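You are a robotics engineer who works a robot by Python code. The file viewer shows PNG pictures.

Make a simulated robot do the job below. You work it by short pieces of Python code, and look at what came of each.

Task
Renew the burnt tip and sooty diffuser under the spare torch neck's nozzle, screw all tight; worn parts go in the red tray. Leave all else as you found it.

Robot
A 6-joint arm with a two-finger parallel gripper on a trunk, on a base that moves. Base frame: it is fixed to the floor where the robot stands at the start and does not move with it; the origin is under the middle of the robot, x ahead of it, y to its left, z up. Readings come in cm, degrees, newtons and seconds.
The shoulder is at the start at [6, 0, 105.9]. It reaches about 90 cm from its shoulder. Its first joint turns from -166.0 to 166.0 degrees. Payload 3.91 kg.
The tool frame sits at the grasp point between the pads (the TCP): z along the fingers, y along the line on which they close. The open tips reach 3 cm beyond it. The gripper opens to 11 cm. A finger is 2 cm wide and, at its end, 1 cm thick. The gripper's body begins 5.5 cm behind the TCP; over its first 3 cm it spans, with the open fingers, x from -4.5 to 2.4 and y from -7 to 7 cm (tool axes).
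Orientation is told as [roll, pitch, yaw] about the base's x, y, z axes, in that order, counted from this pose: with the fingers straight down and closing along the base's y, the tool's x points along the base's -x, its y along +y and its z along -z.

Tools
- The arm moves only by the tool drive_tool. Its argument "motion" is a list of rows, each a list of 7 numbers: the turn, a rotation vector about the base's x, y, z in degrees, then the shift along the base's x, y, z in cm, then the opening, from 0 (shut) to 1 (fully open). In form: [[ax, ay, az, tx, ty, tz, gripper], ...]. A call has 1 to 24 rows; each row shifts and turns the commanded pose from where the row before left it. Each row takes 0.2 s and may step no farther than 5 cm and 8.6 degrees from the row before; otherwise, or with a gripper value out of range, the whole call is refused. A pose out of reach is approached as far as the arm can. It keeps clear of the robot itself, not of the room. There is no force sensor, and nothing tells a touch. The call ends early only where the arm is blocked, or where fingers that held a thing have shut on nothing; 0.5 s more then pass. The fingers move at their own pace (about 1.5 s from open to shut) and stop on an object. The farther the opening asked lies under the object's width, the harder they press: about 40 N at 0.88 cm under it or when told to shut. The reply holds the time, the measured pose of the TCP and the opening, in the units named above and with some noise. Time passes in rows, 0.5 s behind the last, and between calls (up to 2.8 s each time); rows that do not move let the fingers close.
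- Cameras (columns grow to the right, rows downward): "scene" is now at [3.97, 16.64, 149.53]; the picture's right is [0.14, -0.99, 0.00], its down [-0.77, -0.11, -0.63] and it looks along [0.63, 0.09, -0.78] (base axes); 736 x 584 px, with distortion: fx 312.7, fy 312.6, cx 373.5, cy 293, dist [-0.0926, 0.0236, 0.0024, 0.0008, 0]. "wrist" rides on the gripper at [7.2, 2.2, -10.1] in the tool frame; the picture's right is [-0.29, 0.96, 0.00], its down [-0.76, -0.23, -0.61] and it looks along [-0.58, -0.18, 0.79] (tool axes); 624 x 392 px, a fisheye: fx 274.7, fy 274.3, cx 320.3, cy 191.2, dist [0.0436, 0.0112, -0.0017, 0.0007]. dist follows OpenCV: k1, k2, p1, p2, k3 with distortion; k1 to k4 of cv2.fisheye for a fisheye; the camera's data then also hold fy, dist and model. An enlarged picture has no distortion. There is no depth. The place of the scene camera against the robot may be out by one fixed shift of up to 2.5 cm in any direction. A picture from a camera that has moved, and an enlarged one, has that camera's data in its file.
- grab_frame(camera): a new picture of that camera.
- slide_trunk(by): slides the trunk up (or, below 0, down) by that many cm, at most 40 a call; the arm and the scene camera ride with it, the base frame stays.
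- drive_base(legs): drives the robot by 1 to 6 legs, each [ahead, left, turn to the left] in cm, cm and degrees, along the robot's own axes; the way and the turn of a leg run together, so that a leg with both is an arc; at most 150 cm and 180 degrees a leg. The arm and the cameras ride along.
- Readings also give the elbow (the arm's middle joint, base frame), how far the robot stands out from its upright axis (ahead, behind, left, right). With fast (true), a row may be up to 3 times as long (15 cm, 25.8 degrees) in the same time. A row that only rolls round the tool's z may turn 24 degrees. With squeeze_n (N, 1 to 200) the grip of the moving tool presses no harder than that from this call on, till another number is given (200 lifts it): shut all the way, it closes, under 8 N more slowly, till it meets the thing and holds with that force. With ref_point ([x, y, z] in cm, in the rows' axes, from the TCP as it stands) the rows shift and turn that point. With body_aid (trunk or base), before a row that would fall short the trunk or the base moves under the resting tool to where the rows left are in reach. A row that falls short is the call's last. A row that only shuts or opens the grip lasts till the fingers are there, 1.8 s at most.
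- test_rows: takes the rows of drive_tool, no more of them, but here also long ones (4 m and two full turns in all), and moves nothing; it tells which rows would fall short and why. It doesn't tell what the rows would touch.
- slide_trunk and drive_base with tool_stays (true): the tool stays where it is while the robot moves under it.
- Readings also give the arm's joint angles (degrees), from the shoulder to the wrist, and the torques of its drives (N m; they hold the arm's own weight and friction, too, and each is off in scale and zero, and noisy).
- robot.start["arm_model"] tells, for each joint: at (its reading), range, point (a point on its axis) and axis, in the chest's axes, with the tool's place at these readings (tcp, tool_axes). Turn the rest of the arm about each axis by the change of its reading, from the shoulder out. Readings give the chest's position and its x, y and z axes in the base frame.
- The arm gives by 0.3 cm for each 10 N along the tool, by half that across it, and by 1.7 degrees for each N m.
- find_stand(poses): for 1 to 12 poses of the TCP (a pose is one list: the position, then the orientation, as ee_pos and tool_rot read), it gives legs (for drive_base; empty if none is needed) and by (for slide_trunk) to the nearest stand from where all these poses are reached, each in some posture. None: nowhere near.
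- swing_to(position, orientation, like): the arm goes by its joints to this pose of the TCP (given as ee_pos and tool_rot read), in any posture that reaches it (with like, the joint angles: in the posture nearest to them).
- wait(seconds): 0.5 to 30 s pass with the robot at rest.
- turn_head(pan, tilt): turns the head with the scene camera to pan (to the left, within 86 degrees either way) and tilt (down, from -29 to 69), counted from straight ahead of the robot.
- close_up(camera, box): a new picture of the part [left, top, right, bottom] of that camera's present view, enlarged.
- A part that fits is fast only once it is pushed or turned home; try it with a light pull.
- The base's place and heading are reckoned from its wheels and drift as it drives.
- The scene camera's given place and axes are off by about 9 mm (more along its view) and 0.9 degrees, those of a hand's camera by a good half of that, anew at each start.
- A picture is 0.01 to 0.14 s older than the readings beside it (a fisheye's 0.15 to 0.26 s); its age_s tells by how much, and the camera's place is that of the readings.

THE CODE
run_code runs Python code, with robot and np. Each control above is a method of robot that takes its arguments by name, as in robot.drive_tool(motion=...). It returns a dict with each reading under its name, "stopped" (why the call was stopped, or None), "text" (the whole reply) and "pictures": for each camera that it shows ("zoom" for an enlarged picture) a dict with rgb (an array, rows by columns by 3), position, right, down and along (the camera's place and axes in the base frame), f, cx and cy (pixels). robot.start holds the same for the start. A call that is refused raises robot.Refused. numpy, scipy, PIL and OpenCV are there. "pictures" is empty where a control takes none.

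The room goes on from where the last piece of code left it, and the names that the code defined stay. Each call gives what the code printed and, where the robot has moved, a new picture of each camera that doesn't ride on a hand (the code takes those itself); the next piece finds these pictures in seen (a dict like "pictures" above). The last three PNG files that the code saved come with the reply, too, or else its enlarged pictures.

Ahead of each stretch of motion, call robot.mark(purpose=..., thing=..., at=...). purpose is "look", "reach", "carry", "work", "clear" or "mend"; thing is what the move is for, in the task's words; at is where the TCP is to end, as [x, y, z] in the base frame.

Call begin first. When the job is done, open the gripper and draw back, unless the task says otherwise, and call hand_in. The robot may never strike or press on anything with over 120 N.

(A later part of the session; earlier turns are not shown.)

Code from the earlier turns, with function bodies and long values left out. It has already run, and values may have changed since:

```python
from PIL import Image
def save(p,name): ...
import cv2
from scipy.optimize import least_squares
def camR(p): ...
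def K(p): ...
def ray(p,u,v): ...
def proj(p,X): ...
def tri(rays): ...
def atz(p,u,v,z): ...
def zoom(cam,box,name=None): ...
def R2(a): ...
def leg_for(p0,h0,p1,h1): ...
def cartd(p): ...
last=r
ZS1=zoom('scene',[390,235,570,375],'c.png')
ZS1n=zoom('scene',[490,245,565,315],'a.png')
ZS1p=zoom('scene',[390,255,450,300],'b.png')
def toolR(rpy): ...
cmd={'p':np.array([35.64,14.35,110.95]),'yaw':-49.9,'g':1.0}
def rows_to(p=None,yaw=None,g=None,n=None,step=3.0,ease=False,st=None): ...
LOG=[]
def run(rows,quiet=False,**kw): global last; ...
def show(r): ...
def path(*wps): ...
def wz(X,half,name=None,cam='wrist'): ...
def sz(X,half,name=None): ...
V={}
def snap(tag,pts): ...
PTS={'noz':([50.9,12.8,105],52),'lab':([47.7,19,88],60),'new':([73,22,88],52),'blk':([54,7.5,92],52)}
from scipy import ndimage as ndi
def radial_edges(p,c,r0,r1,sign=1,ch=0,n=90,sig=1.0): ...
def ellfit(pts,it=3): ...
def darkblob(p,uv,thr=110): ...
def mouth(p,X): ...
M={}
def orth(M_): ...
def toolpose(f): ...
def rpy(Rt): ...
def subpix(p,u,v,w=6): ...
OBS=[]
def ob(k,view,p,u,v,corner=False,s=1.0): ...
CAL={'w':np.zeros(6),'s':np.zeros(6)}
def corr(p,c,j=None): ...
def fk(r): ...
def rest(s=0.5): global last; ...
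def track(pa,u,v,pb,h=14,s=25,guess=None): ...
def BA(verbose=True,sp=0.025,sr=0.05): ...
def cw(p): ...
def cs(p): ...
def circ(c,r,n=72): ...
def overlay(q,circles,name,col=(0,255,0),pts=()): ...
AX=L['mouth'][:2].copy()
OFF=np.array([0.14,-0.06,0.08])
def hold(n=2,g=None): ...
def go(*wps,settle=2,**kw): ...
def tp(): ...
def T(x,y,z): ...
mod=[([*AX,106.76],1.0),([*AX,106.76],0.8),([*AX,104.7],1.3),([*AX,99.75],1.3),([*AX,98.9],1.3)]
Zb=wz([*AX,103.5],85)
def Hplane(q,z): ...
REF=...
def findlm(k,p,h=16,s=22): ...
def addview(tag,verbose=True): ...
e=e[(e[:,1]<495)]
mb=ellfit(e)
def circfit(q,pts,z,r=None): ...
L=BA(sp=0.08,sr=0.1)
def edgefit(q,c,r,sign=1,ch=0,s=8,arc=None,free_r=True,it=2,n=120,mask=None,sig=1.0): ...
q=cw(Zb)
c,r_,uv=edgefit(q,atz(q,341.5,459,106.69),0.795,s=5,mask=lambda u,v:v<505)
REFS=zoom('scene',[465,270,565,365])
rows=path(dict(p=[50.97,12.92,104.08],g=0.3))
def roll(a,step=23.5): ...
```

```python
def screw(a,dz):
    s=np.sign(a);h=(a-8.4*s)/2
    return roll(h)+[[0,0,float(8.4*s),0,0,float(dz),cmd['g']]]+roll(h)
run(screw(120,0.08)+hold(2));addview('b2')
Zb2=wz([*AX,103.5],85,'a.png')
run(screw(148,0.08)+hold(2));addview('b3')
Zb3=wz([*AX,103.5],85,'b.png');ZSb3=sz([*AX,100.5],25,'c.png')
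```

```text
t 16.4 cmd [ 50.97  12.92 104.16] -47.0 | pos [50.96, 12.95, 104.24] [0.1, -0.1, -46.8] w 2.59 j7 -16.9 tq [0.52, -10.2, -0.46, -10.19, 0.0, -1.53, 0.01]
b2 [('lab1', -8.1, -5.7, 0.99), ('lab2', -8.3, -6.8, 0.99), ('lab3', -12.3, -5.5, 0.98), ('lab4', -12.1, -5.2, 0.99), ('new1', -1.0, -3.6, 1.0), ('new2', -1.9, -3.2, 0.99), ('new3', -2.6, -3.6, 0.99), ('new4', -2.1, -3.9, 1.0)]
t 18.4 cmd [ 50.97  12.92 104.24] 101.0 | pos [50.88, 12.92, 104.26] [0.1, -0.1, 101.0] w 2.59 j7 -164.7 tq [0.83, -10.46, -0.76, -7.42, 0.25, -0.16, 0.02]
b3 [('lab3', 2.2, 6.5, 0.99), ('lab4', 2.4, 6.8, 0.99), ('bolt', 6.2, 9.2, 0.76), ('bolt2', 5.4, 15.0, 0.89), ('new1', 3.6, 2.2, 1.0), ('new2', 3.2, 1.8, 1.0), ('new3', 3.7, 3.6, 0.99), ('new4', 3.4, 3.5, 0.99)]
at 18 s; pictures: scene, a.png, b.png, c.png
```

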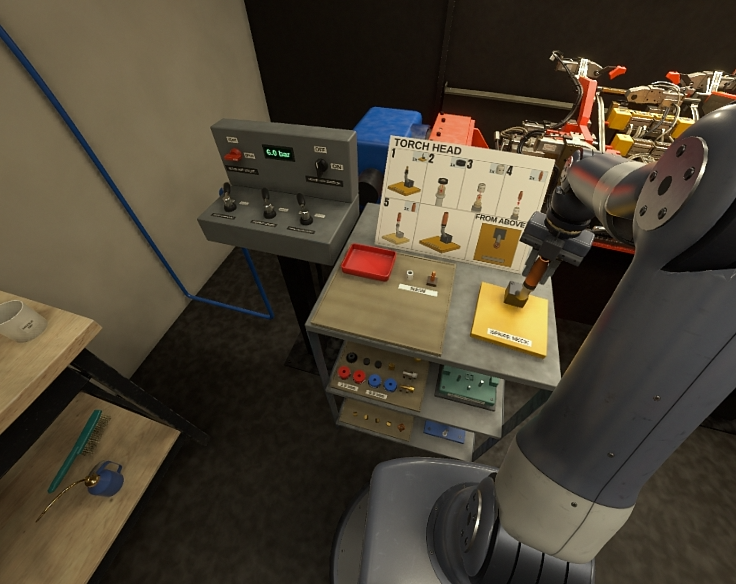

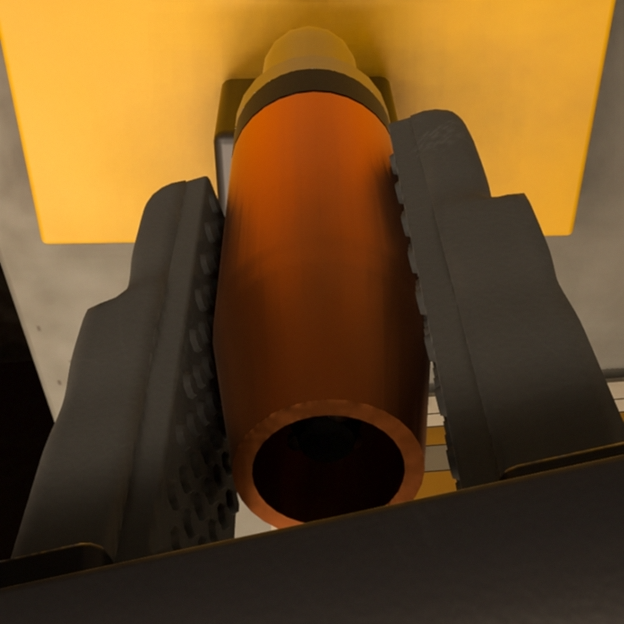

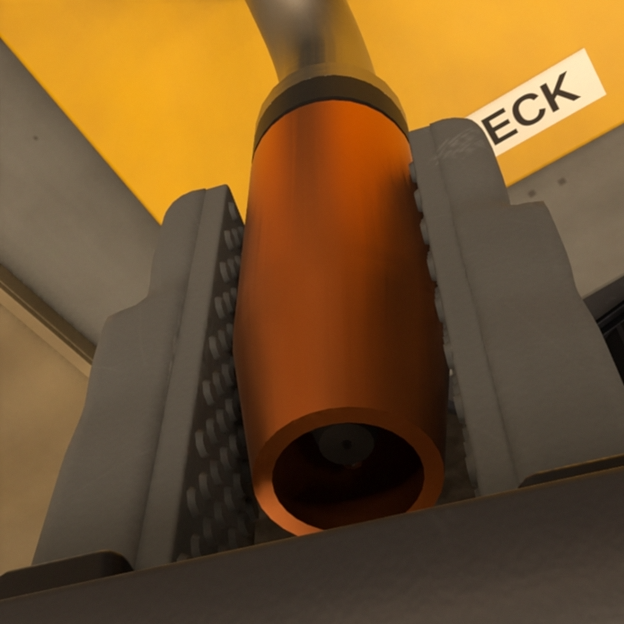

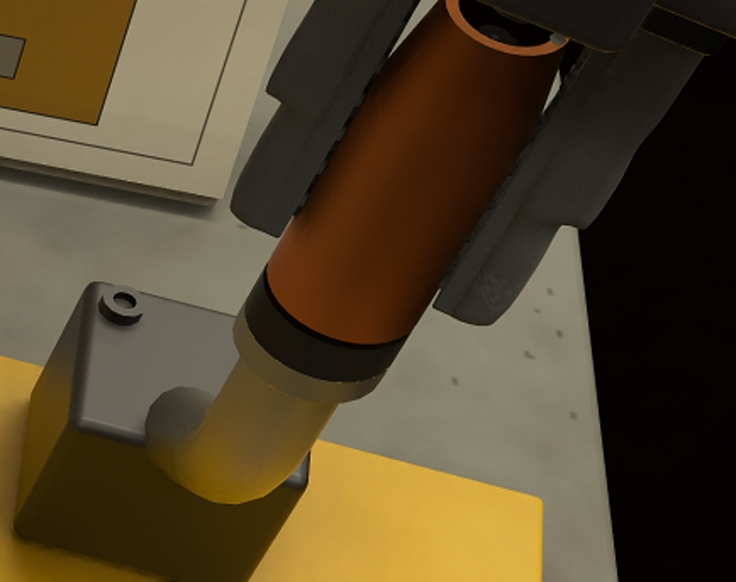

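```python
def regrip(a,gopen,dz=0.0):
    g=gopen
    rows=hold(1,g)
    s=np.sign(a)
    if dz: rows+= [[0,0,float(8.4*s),0,0,float(dz),g]];a-=8.4*s
    n=int(np.ceil(abs(a)/23.5));rows+=[[0,0,a/n,0,0,0,g]]*n
    return rows+hold(1,0.0)
BOXN=[503,258,559,308]
N1=zoom('scene',BOXN,'a.png')
run(regrip(-328,0.33))
run(screw(164,0.15)+screw(164,0.25)+hold(2));addview('b4')
N2=zoom('scene',BOXN,'b.png');Zb4=wz([*AX,103.5],85,'c.png')
```

```text
t 22.8 cmd [ 50.97  12.92 104.24] -227.0 | pos [51.14, 12.82, 104.13] [0.2, 0.2, 132.8] w 2.6 j7 163.7 tq [1.81, -10.93, -0.43, -8.52, -0.14, 0.09, -0.05]
t 27.0 cmd [ 50.97  12.92 104.64] 101.0 | pos [50.92, 12.86, 104.38] [0.0, 0.2, 101.2] w 2.6 j7 -164.8 tq [-0.37, -11.47, -0.5, -9.33, 0.27, 0.57, 0.03]
b4 [('lab3', -0.4, 7.8, 0.99), ('lab4', -0.6, 7.9, 0.99), ('bolt', -6.8, 9.4, 0.76), ('bolt2', -8.4, 13.4, 0.89), ('new1', -2.5, 9.2, 0.99), ('new2', -2.2, 9.2, 1.0), ('new3', -3.4, 10.8, 0.99), ('new4', -3.4, 10.7, 0.99)]
at 27 s; pictures: scene, a.png, b.png, c.png
```

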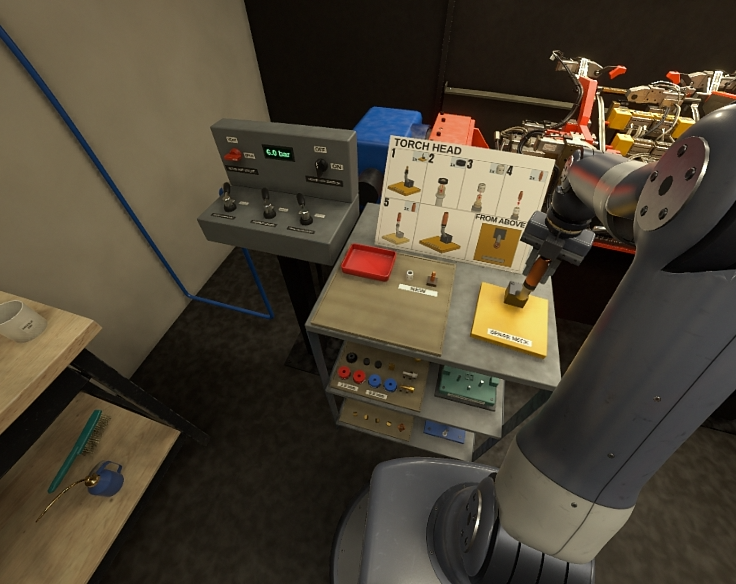

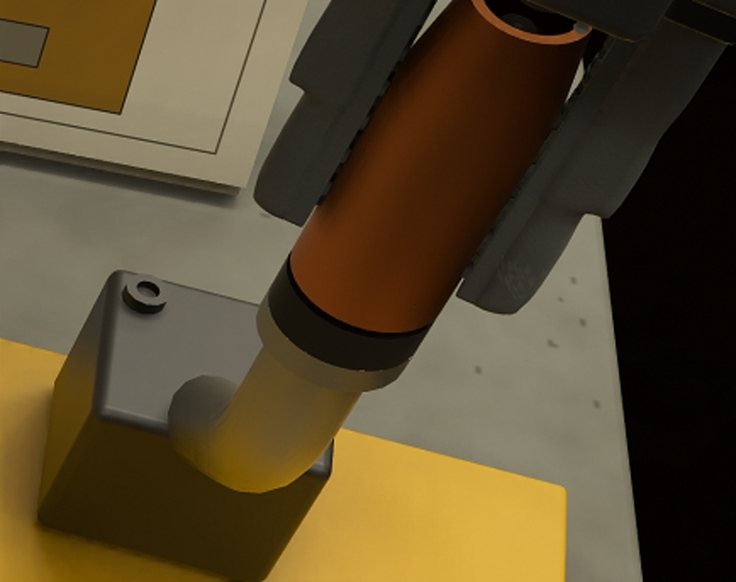

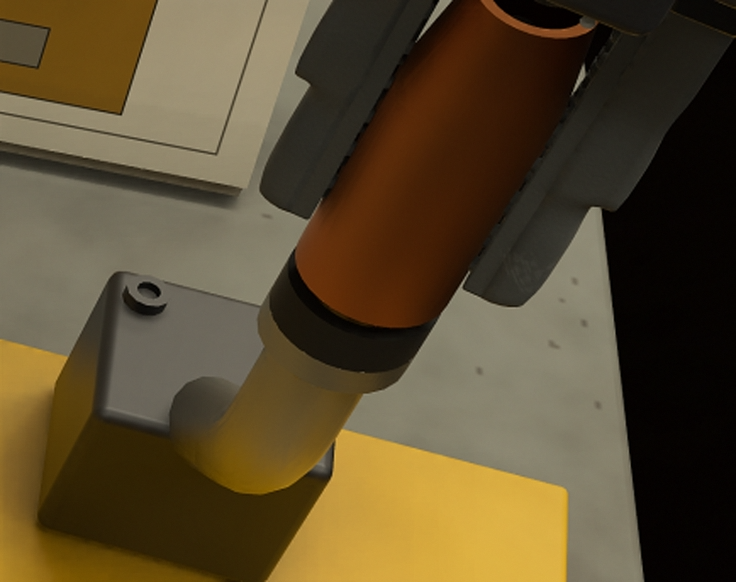

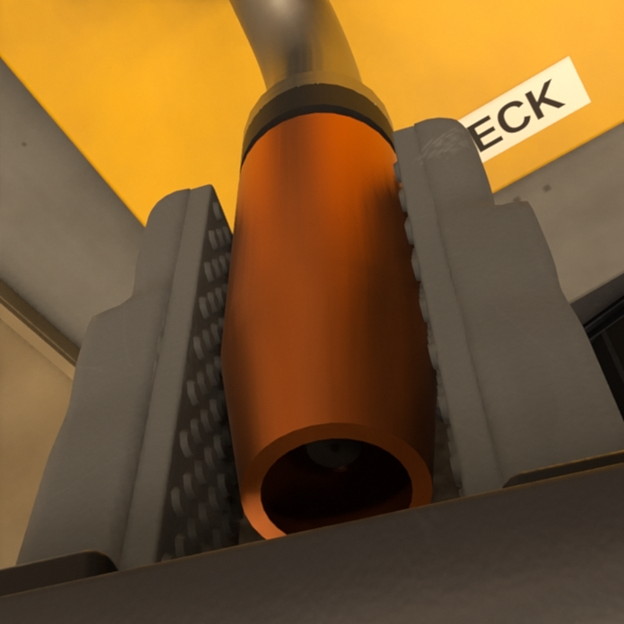

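```python
def shift(pa,pb,u,v,h=18): 
    a=track(pa,float(u),float(v),pb,h,30);return np.array([a[0]-u,a[1]-v,a[2]])
print('px per cm up',proj(cs(N2),[*AX,101])-proj(cs(N2),[*AX,100]))
print(shift(N1,N2,505,305),shift(N1,N2,145,292))
run([[0,0,0,0,0,0.3,0.0]]+hold(1))
N3=zoom('scene',BOXN,'a.png');print(shift(N2,N3,512,298),shift(N2,N3,145,292))
```

```text
px per cm up [[ 22.14  -36.573]]
[ 6.5   -7.383  0.986] [0.891 1.071 0.99 ]
t 27.6 cmd [ 50.97  12.92 104.94] 101.0 | pos [50.92, 12.86, 104.38] [0.1, 0.2, 101.3] w 2.6 j7 -164.8 tq [-0.29, -15.3, -0.52, -12.17, 0.39, 0.63, 0.05]
[-0.093 -1.034  0.993] [-0.634 -0.852  0.981]
at 28 s; pictures: scene, a.png
```

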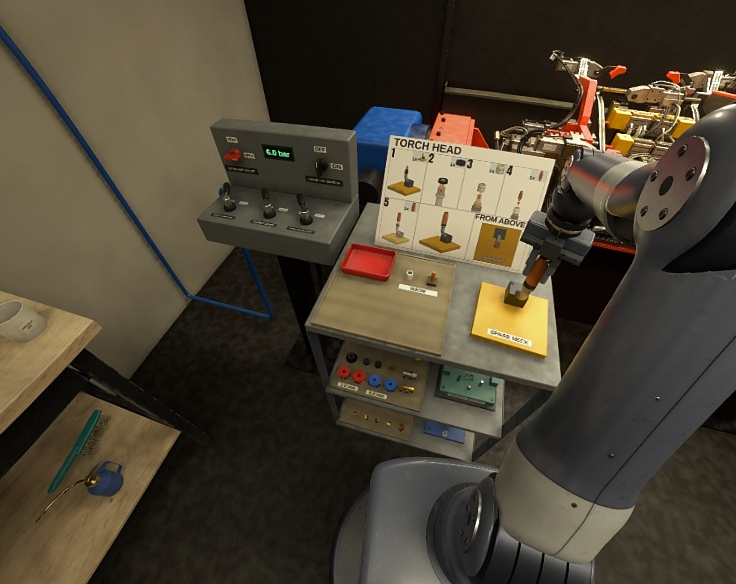

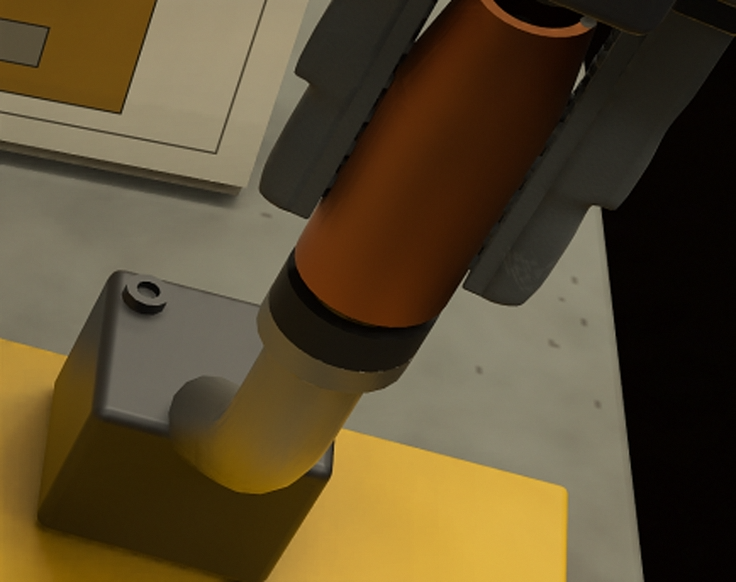

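```python
run([[0,0,0,0,0,-0.45,0.0]]+regrip(-328,0.33))
N4=zoom('scene',BOXN)
run(screw(164,0.25)+screw(164,0.3)+hold(2))
N5=zoom('scene',BOXN,'a.png');print(shift(N2,N5,512,298),shift(N2,N5,145,292))
```

```text
t 31.9 cmd [ 50.97  12.92 104.49] -227.0 | pos [50.94, 12.9, 104.45] [-0.1, -0.2, 132.8] w 2.6 j7 163.6 tq [0.15, -10.6, -0.51, -8.44, 0.43, 0.21, -0.03]
t 36.0 cmd [ 50.97  12.92 105.04] 101.0 | pos [50.89, 12.95, 105.01] [0.1, -0.2, 101.1] w 2.59 j7 -164.7 tq [0.48, -10.72, -0.68, -9.03, 0.18, -0.61, 0.02]
[ 10.551 -21.092   0.99 ] [-0.909 -1.124  0.99 ]
at 36 s; pictures: scene, a.png
```

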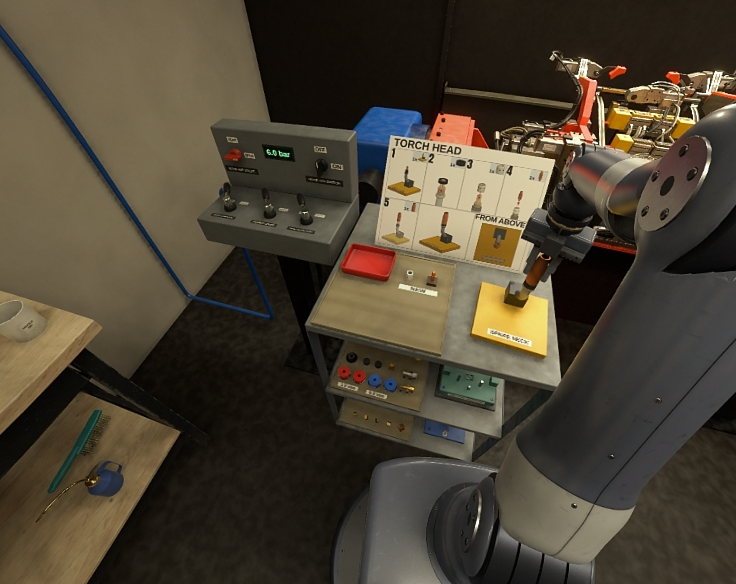

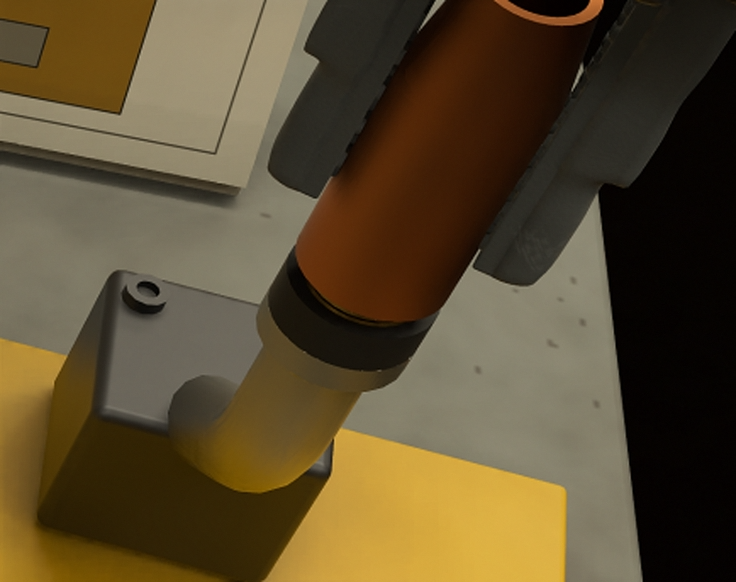

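```python
robot.mark(purpose='carry',thing="nozzle",at=[61.5,27.5,90.8])
run([[0,0,0,0,0,0.25,0.0]]*2+hold(1))
N6=zoom('scene',BOXN,'a.png');print(shift(N5,N6,522,278),shift(N5,N6,145,292));Zb5=wz([*AX,104],85,'b.png')
```

```text
t 36.7 cmd [ 50.97  12.92 105.54] 101.0 | pos [50.83, 13.02, 105.39] [0.1, -0.2, 100.9] w 2.59 j7 -164.4 tq [0.17, -11.42, -0.67, -9.87, 0.34, -0.49, 0.02]
[  8.069 -13.508   0.989] [0.001 0.02  0.999]
at 37 s; pictures: scene, a.png, b.png
```

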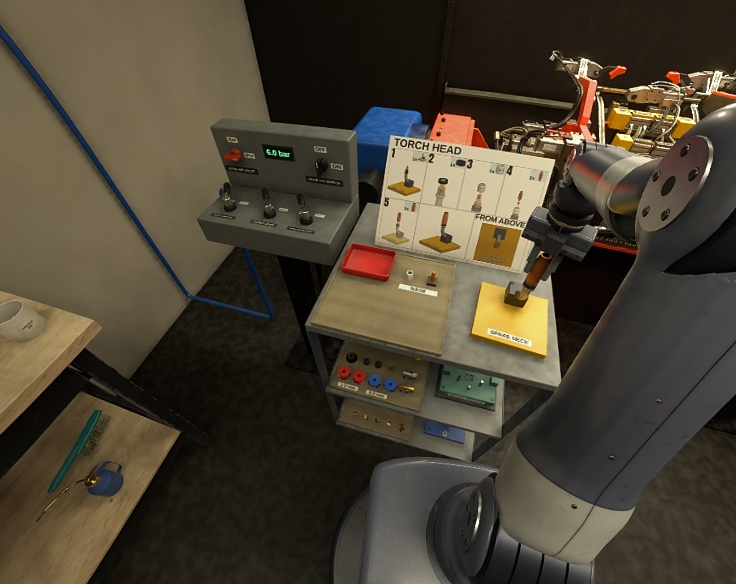

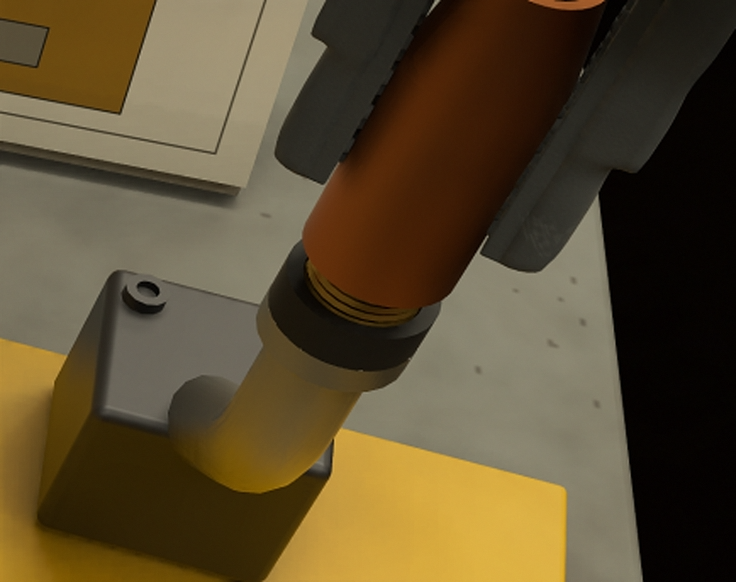

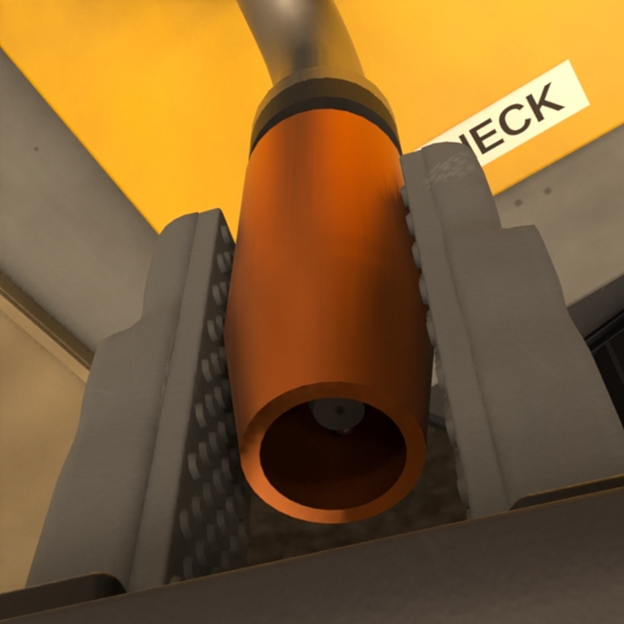

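```python
addview('b5')
L=BA(sp=0.07,sr=0.08)
ZS5=sz([*AX,103.5],36,'a.png')
e=radial_edges(Zb5,(333,453),48,80);m5=ellfit(e);print(m5[:2],m5[3])
im=Zb5['rgb'].copy()
for u,v in m5[2]: cv2.circle(im,(int(u),int(v)),1,(0,255,0))
Image.fromarray(im).save('b.png')
```

```text
b5 [('lab3', -0.1, 4.7, 0.99), ('lab4', 0.4, 4.5, 0.99), ('bolt', -3.4, 0.1, 0.79), ('bolt2', -2.7, 2.0, 0.88), ('new1', -7.9, 2.8, 1.0), ('new2', -8.1, 2.5, 0.99), ('new3', -7.2, 3.0, 0.99), ('new4', -7.4, 2.7, 0.99)]
cost 37.645703171680786 rms 0.3061147121398322 max 1.7907439086270642 fing [ 0.307 -1.571 -1.121  0.282 -0.839  1.442  0.195 -0.586 -0.81  -0.38   1.051  1.251]
w [-0.355  0.264  0.633  0.116  0.3    0.246] [0.029 0.053 0.098 0.072 0.132 0.164]
s [0.12  0.758 0.99  0.37  0.323 0.023] [0.317 0.285 0.348 0.189 0.216 0.191]
F [0.971 0.086 2.984]
bolt [55.251  7.792 92.025] [0.041 0.041 0.136]
bolt2 [52.203  6.234 91.861] [0.035 0.043 0.143]
diff [76.225 21.93  88.869] [0.15  0.115 0.15 ]
lab1 [52.573 20.275 87.757] [0.042 0.054 0.147]
lab2 [51.846 21.707 87.76 ] [0.045 0.061 0.149]
lab3 [42.912 17.15  87.734] [0.052 0.048 0.146]
lab4 [43.636 15.72  87.727] [0.047 0.043 0.146]
mouth [ 50.741  12.888 106.751] [0.022 0.029 0.086]
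new1 [76.503 25.293 86.883] [0.155 0.125 0.158]
new2 [75.658 26.654 86.874] [0.152 0.128 0.157]
new3 [67.165 21.362 86.868] [0.102 0.086 0.154]
new4 [68.014 20.    86.871] [0.105 0.084 0.155]
oldtip [ 50.738  12.883 106.409] [0.023 0.029 0.087]
tip [71.127 18.77  90.863] [0.12  0.091 0.139]
a1 [-0.071 -0.051  0.074 -0.072  0.022 -0.09 ]
a2 [-0.276  0.38   0.024  0.097  0.031  2.572]
a3 [ 0.042 -0.022  0.053 -0.028  0.001  0.384]
a4 [ 0.021 -0.081  0.01  -0.011 -0.006  0.03 ]
b1 [-0.07   0.04   0.074  0.039  0.005 -0.039]
b2 [ 0.096  0.033 -0.007  0.022 -0.052 -0.045]
b3 [ 0.025 -0.084  0.076 -0.002 -0.036  0.052]
b4 [-0.068 -0.035 -0.097 -0.049  0.042 -0.127]
b5 [-0.006  0.037 -0.108 -0.007  0.043  0.155]
w1 [ 0.228  0.09  -0.046  0.028  0.011 -0.035]
(array([329.573, 446.416]), (126.77873229980469, 150.17074584960938)) 1.165369302361619
at 37 s; pictures: a.png, b.png
```

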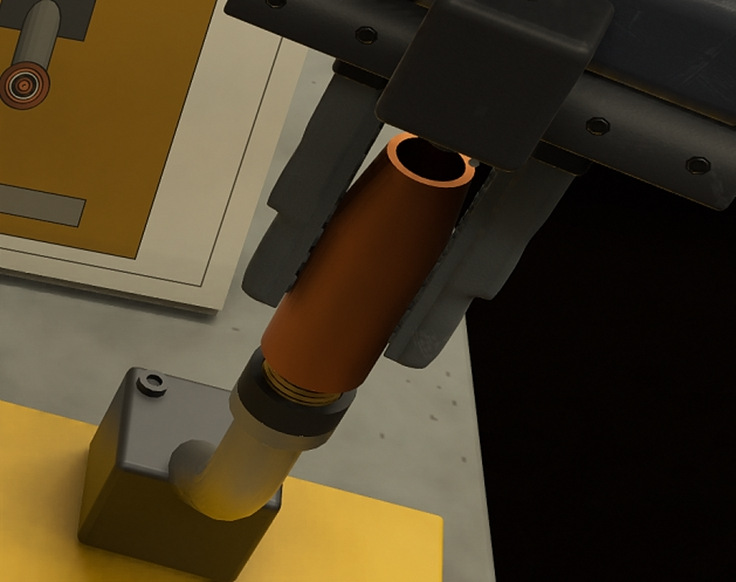

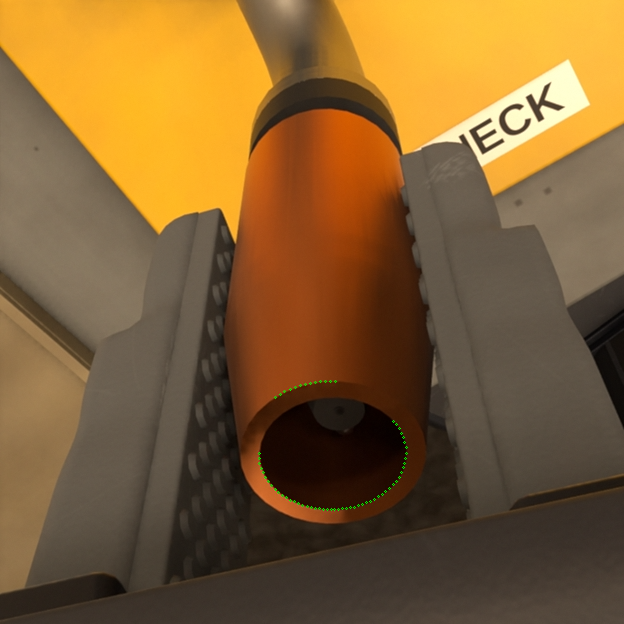

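```python
def localize(tag):
    O=[o for o in OBS if o[1]==tag and o[0] in L]
    def f(j):
        return np.r_[np.concatenate([(proj(corr(o[2],CAL['w'],j),L[o[0]])[0]-o[3:5])/o[5] for o in O]) if O else [],j[:3]/0.08,j[3:]/0.06]
    return least_squares(f,np.zeros(6),loss='soft_l1').x
def model_pts(q,x,mod):
    c=x[:3];a=np.array([np.tan(np.radians(x[3])),np.tan(np.radians(x[4])),1]);a/=np.linalg.norm(a)
    v=q['position']-c;hc=v@a;u1=v-hc*a;D=np.linalg.norm(u1);u1/=D;u2=np.cross(a,u1);Pp=[];Tt=[]
    for m in mod:
        if m[0]=='c':
            _,h,r,a0,a1=m;t=np.radians(np.arange(a0,a1,6.));
            Pp.append(c+h*a+r*(np.outer(np.cos(t),u1)+np.outer(np.sin(t),u2)));Tt.append(np.outer(-np.sin(t),u1)+np.outer(np.cos(t),u2))
        else:
            _,h0,r0,h1,r1=m;rc=r0+(r1-r0)/(h1-h0)*(hc-h0)
            if abs(rc)>=D:continue
            th=np.arccos(rc/D)
            for sg in (1,-1):
                d=np.cos(th)*u1+sg*np.sin(th)*u2;A=c+h0*a+r0*d;B=c+h1*a+r1*d;s=np.linspace(0.08,0.92,16)
                Pp.append(A+np.outer(s,B-A));Tt.append(np.tile((B-A)/np.linalg.norm(B-A),(16,1)))
    Pp=np.vstack(Pp);Tt=np.vstack(Tt);A=proj(q,Pp);t=proj(q,Pp+1e-3*Tt)-A;t/=np.linalg.norm(t,axis=1)[:,None]
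    return A,np.c_[t[:,1],-t[:,0]]
def fitmodel(qs,x0,mods,S=(8,5,3,2.5),prior=(1,1,1,10,10),names=None,extra=None):
    x=np.array(x0,float);x0=x.copy();ims=[ndi.gaussian_filter(np.sqrt(q['rgb'].astype(float)+4),(1,1,0)) for q in qs]
    gm=(lambda x,i:mods(x)[i]) if callable(mods) else (lambda x,i:mods[i])
    for s in S:
        Es=[]
        for i,(q,im) in enumerate(zip(qs,ims)):
            A,N_=model_pts(q,x,gm(x,i));ts=np.arange(-s,s+.01,0.2);G=A[:,None]+ts[None,:,None]*N_[:,None]
            g=sum(np.gradient(ndi.map_coordinates(im[...,k],[G[...,1],G[...,0]],order=3,prefilter=False,mode='nearest'),axis=1)**2 for k in range(3))**.5/0.2
            j=g.argmax(1);w=(j>0)&(j<len(ts)-1)&(g.max(1)>0.12);Es.append((A+ts[j][:,None]*N_,N_,w))
        def f(x):
            r=[((model_pts(q,x,gm(x,i))[0]-E)*N_).sum(1)[w] for i,(q,(E,N_,w)) in enumerate(zip(qs,Es))]
            r=np.concatenate(r);r=np.sign(r)*np.sqrt(np.log1p((r/(s/5))**2))*2
            return np.r_[r,(x-x0)/prior,extra(x) if extra else []]
        x=least_squares(f,x).x
    for i,q in enumerate(qs):
        A,_=model_pts(q,x,gm(x,i));E,N_,w=Es[i];r=np.abs(((A-E)*N_).sum(1));print('inliers',round(float((w&(r<0.8)).mean()),2),end=' ')
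        if names and names[i]:
            im=q['rgb'].copy()
            for (u,v) in A: cv2.circle(im,(int(round(u*8)),int(round(v*8))),6,(0,255,0),-1,cv2.LINE_AA,3)
            Image.fromarray(im).save(names[i])
    print(x);return x
def NOZ(H=7.0,r=1.3,hc=5.0): return [('c',H,0.8,0,360),('c',H,1.0,0,360),('c',0,r,-70,70),('s',0,r,hc,r),('s',hc,r,H,1.0)]
AX=L['mouth'][:2].copy()
x=fitmodel([cs(ZS1n),corr(V['a4']['noz'],CAL['w'],localize('a4'))],[*AX,99.75,0,0,7,1.3,5],lambda x:[NOZ(*x[5:])]*2,prior=(1,1,1,10,10,1,1,1),names=['c.png',None]);NZ=x[5:].copy();NOZ0=x[:5].copy()
j5=localize('b5');q5=corr(Zb5,CAL['w'],j5)
top=tri([ray(q5,333,455),ray(cs(ZS5),431,158)]);print(top)
x5=fitmodel([cs(ZS5),q5],[AX[0],AX[1]+0.05,top[0][2]-7,np.degrees((top[0][0]-AX[0])/7),np.degrees((top[0][1]-AX[1]-0.05)/7)],[NOZ(*NZ)]*2,names=['a.png','b.png'])
print('tool',toolpose(Zb5)[0]+j5[:3])
```

```text
inliers 0.61 inliers 0.71 [50.734 12.893 99.836  0.029 -0.08   6.928  1.348  4.61 ]
(array([ 50.831,  12.637, 107.483]), [0.04886732944408803, 0.04886732944407639])
inliers 0.18 inliers 0.83 [ 50.743  12.876 100.465   0.426  -1.228]
tool [ 50.784  12.857 105.254]
at 37 s; pictures: c.png, a.png, b.png
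```

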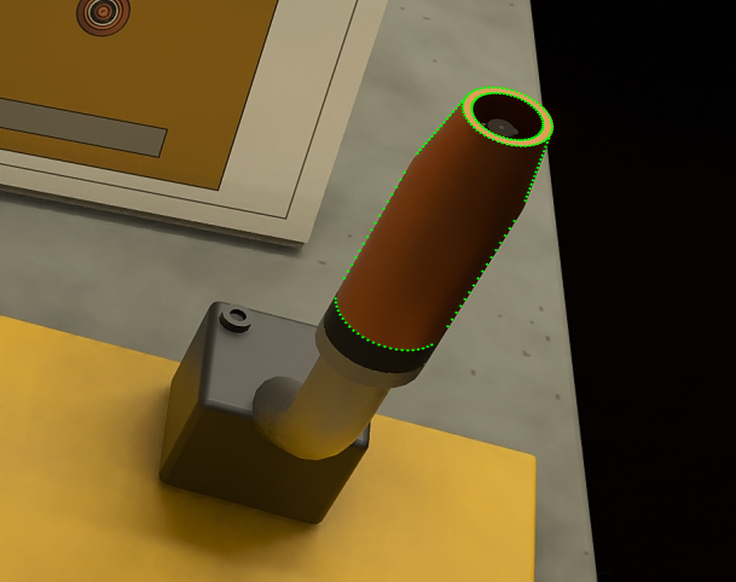

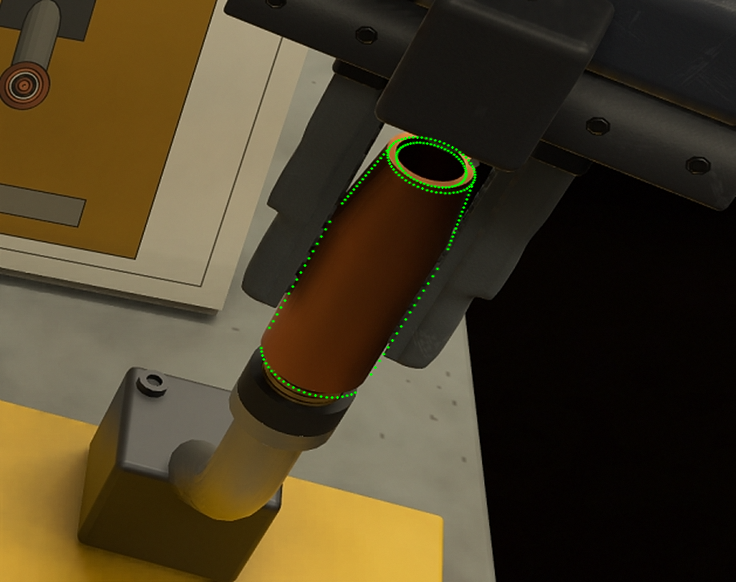

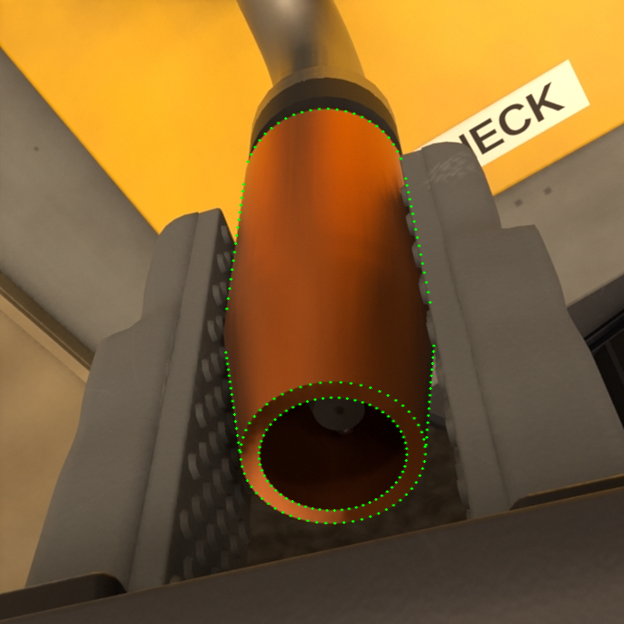

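```python
from scipy.interpolate import PchipInterpolator
def flow(pts,n,yaw=None,g=None,ywin=(0,1),gwin=(0,1),st=None):
    st=st or cmd
    Pn=np.vstack([st['p']]+[np.array(p,float) for p in pts]);s=np.r_[0,np.cumsum(np.linalg.norm(np.diff(Pn,axis=0),axis=1))];s/=s[-1]
    t=np.linspace(0,1,n+1);e=0.45*t+0.55*(3*t**2-2*t**3);Q=PchipInterpolator(s,Pn)(e)
    yaw=st['yaw'] if yaw is None else yaw;g=st['g'] if g is None else g
    Y=np.interp(t,ywin,[st['yaw'],yaw]);G=np.interp(t,gwin,[st['g'],g])
    rows=[[0.,0.,float(Y[i+1]-Y[i]),*map(float,Q[i+1]-Q[i]),float(G[i+1])] for i in range(n)]
    a=np.array(rows);assert np.abs(a[:,2]).max()<8.59 and np.linalg.norm(a[:,3:6],axis=1).max()<5,(np.abs(a[:,2]).max(),np.linalg.norm(a[:,3:6],axis=1).max())
    return rows
def after(rows):
    a=np.array(rows);return {'p':cmd['p']+a[:,3:6].sum(0),'yaw':cmd['yaw']+a[:,2].sum(),'g':float(a[-1,6])}
OFF=np.array([0.2,0.04,0.06])
PARK=np.array([63.0,29.0])
up=[[0,0,0,0,0,dz,0.0] for dz in (0.6,1.0,1.2,1.3,1.4,1.5)]
run(up+hold(1))
ZT0=sz([*AX,104.5],34,'a.png')
overlay(cs(ZS1),[([*PARK,86.85],1.35)],'b.png')
```

```text
t 38.3 cmd [ 50.97  12.92 112.54] 101.0 | pos [50.84, 12.93, 112.47] [0.0, 0.0, 100.8] w 2.59 j7 -164.6 tq [0.43, -10.18, -0.51, -9.7, 0.04, 0.11, 0.03]
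at 38 s; pictures: scene, a.png, b.png
```

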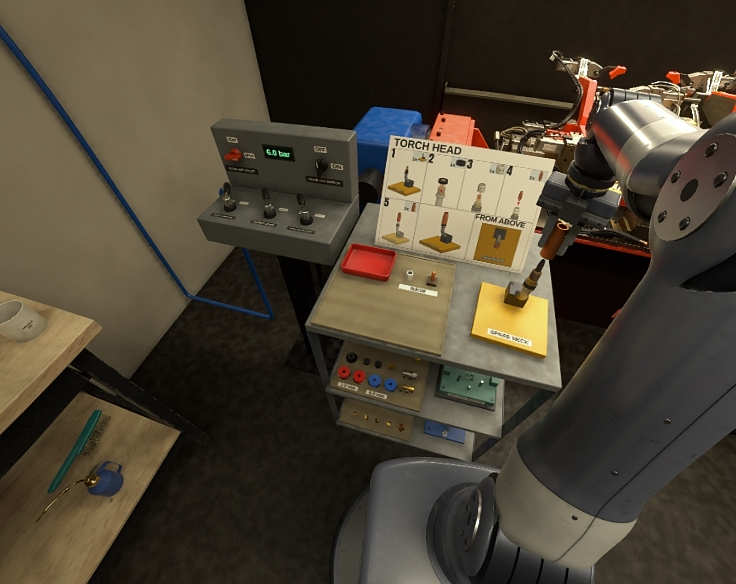

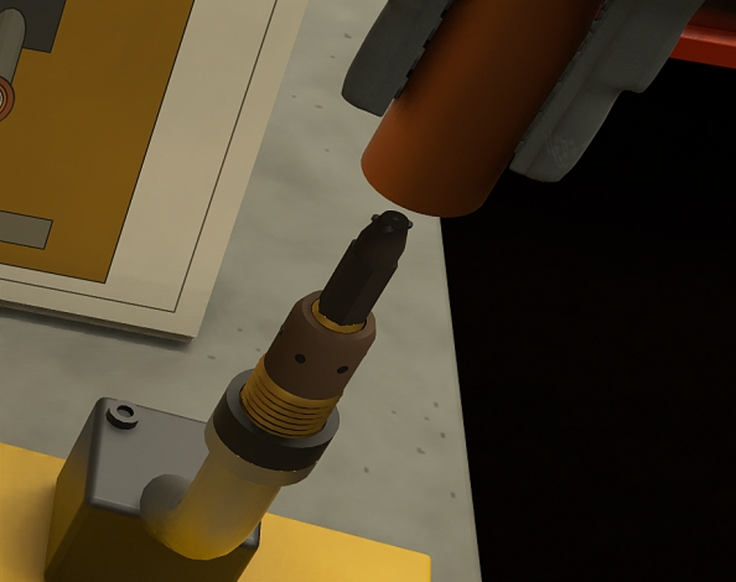

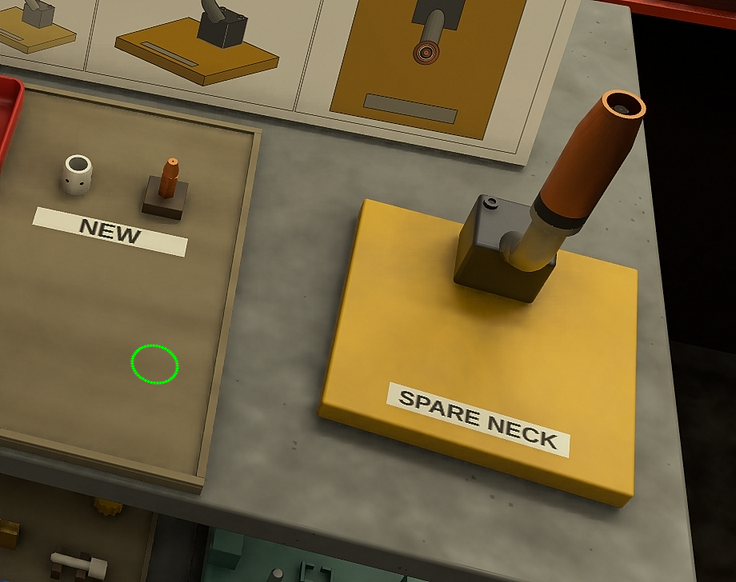

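```python
rows=flow([T(55.5,19.2,111.8),T(61.3,26.8,104.5),T(*PARK,96.5),T(*PARK,92.6)],19,yaw=-55)
run(rows+hold(2))
addview('c1');tp()
Zc=wz([*PARK,92],85);ZSc=sz([*PARK,90.5],36)
Zcp=wz([73.5,20.3,89],45,'c.png')
jc=localize('c1');print(jc)
tpos=toolpose(Zc)[0]+jc[:3]
xc=fitmodel([cs(ZSc),corr(Zc,CAL['w'],jc)],[tpos[0],tpos[1],tpos[2]-4.75,-0.8,1.1],[NOZ(*NZ)]*2,names=['a.png','b.png'])
```

```text
t 42.5 cmd [63.2  29.04 92.66] -55.0 | pos [63.24, 29.05, 92.69] [-0.2, 0.3, -54.8] w 2.59 j7 17.2 tq [1.0, -10.62, -0.35, -6.63, 0.16, 0.12, -0.02]
c1 [('lab1', -14.0, 7.6, 0.96), ('lab2', -13.3, 7.2, 0.96), ('lab3', -11.0, 4.2, 0.99), ('lab4', -11.8, 4.7, 0.99), ('new3', -12.4, 10.4, 0.92)]
tool [62.911 28.958 92.739] [ -0.221   0.237 -54.951] cmd-tool [ 0.289  0.082 -0.079]
[ 0.103  0.081 -0.111  0.032 -0.018  0.069]
inliers 0.21 inliers 0.86 [63.008 29.048 87.827 -0.45   0.824]
at 43 s; pictures: scene, c.png, a.png, b.png
```

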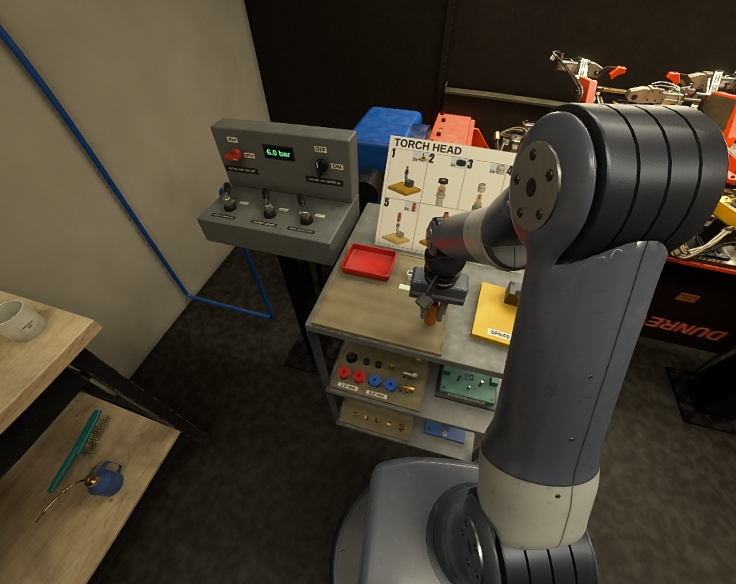

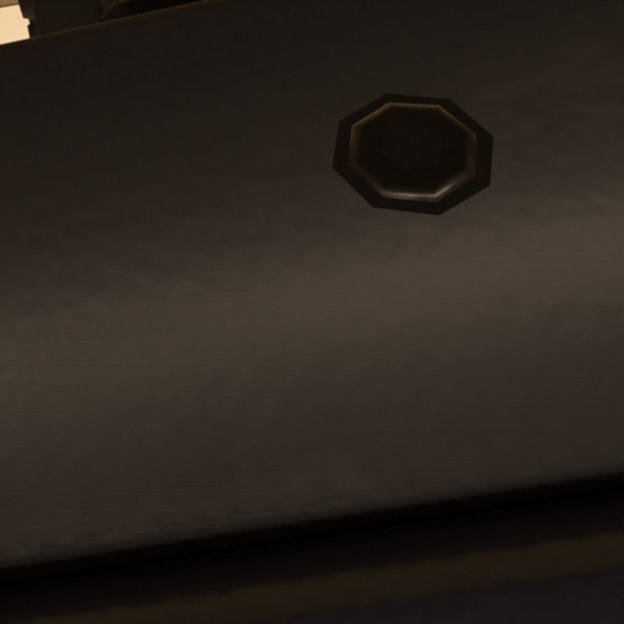

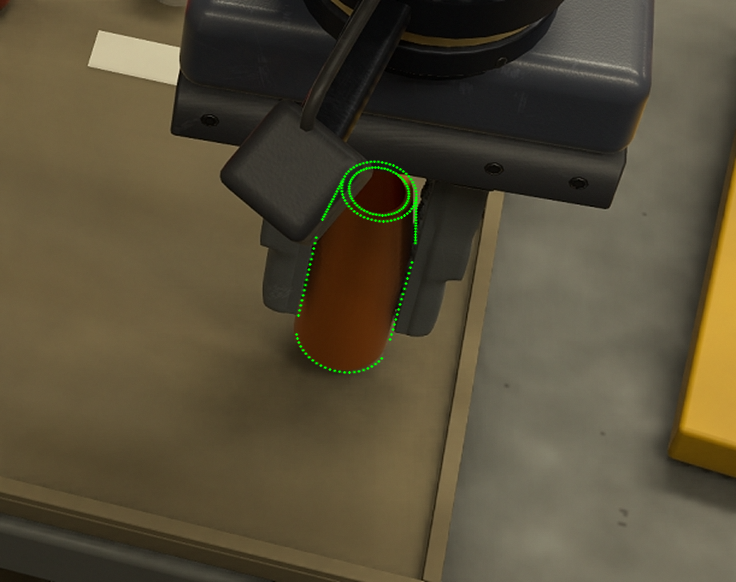

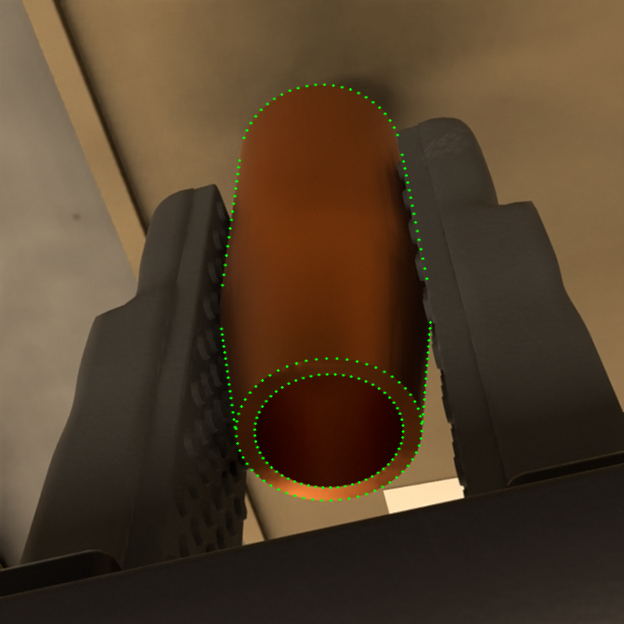

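```python
run([[0,0,0,0,0,dz,0.0] for dz in (-0.55,-0.35,-0.22)]+hold(1))
Zc2=zoom('scene',[400,275,472,347],'a.png');tp();addview('c2');print(localize('c2'))
```

```text
t 43.4 cmd [63.2  29.04 91.54] -55.0 | pos [63.21, 29.02, 91.63] [-0.2, 0.2, -54.7] w 2.59 j7 17.2 tq [0.23, -10.53, -0.64, -5.29, 0.14, 0.11, 0.04]
tool [63.14  28.986 91.653] [ -0.293   0.229 -54.8  ] cmd-tool [ 0.06   0.054 -0.113]
c2 [('lab1', 2.2, 5.0, 0.95), ('lab2', 3.8, 5.5, 0.94), ('lab3', 1.1, 3.8, 0.99), ('lab4', -1.0, 4.0, 0.99)]
[-0.069  0.015 -0.057  0.026 -0.02  -0.006]
at 43 s; pictures: scene, a.png
```

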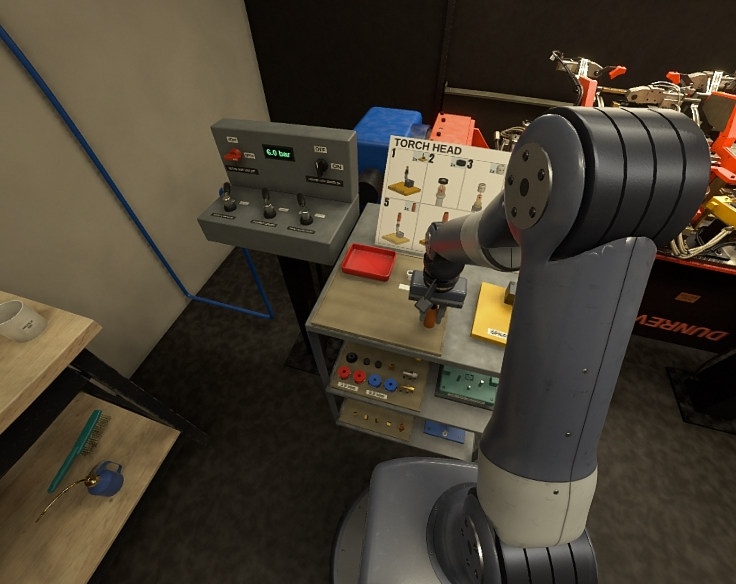

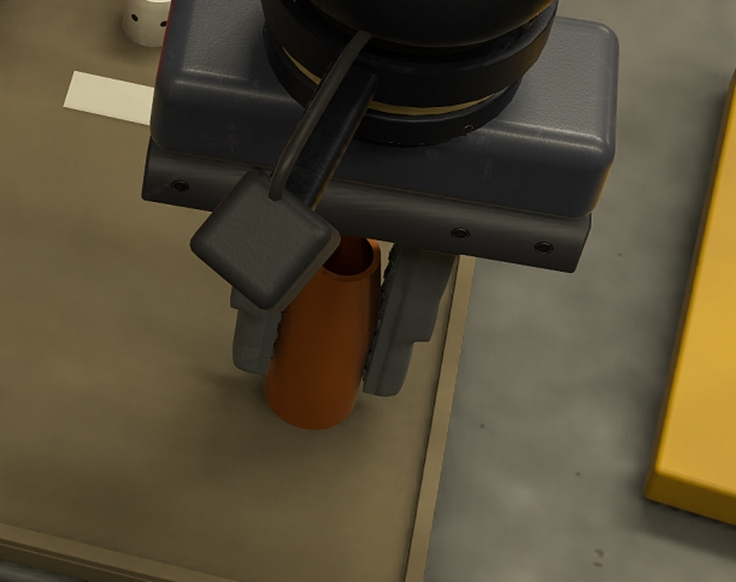

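```python
def crop(q,box,k=4,gam=0.5):
    x0,y0,x1,y1=box;im=q['rgb'][y0:y1,x0:x1];im=cv2.resize(im,None,fx=k,fy=k,interpolation=cv2.INTER_CUBIC)
    im=(255*(im/255.)**gam).astype(np.uint8);p=dict(q);p.update(rgb=im,f=q['f']*k,cx=(q['cx']-x0+0.5)*k-0.5,cy=(q['cy']-y0+0.5)*k-0.5);return p
def drawhex(q,c,af,z0,z1,ang,name,circles=()):
    im=q['rgb'].copy();R_=af/2/np.cos(np.pi/6)
    for k in range(6):
        a=np.radians(ang+30+60*k);xy=np.array(c[:2])+R_*np.array([np.cos(a),np.sin(a)])
        for u,v in proj(q,[[*xy,z] for z in np.linspace(z0,z1,5)]): cv2.circle(im,(int(round(u*8)),int(round(v*8))),10,(0,255,0),-1,cv2.LINE_AA,3)
    p=dict(q);p['rgb']=im;overlay(p,circles,name,col=(0,255,255))
qc=crop(cs(ZT0),(240,190,440,420),4,0.45);save(qc,'a.png')
overlay(qc,[([*AX,106.41],0.27),([*AX,103.5],0.6),([*AX,103.4],0.8),([*AX,101.3],1.0)],'b.png')
save(crop(cs(ZS1p),(430,200,600,370),5,0.7),'c.png')
```

```text
at 43 s; pictures: a.png, b.png, c.png
```

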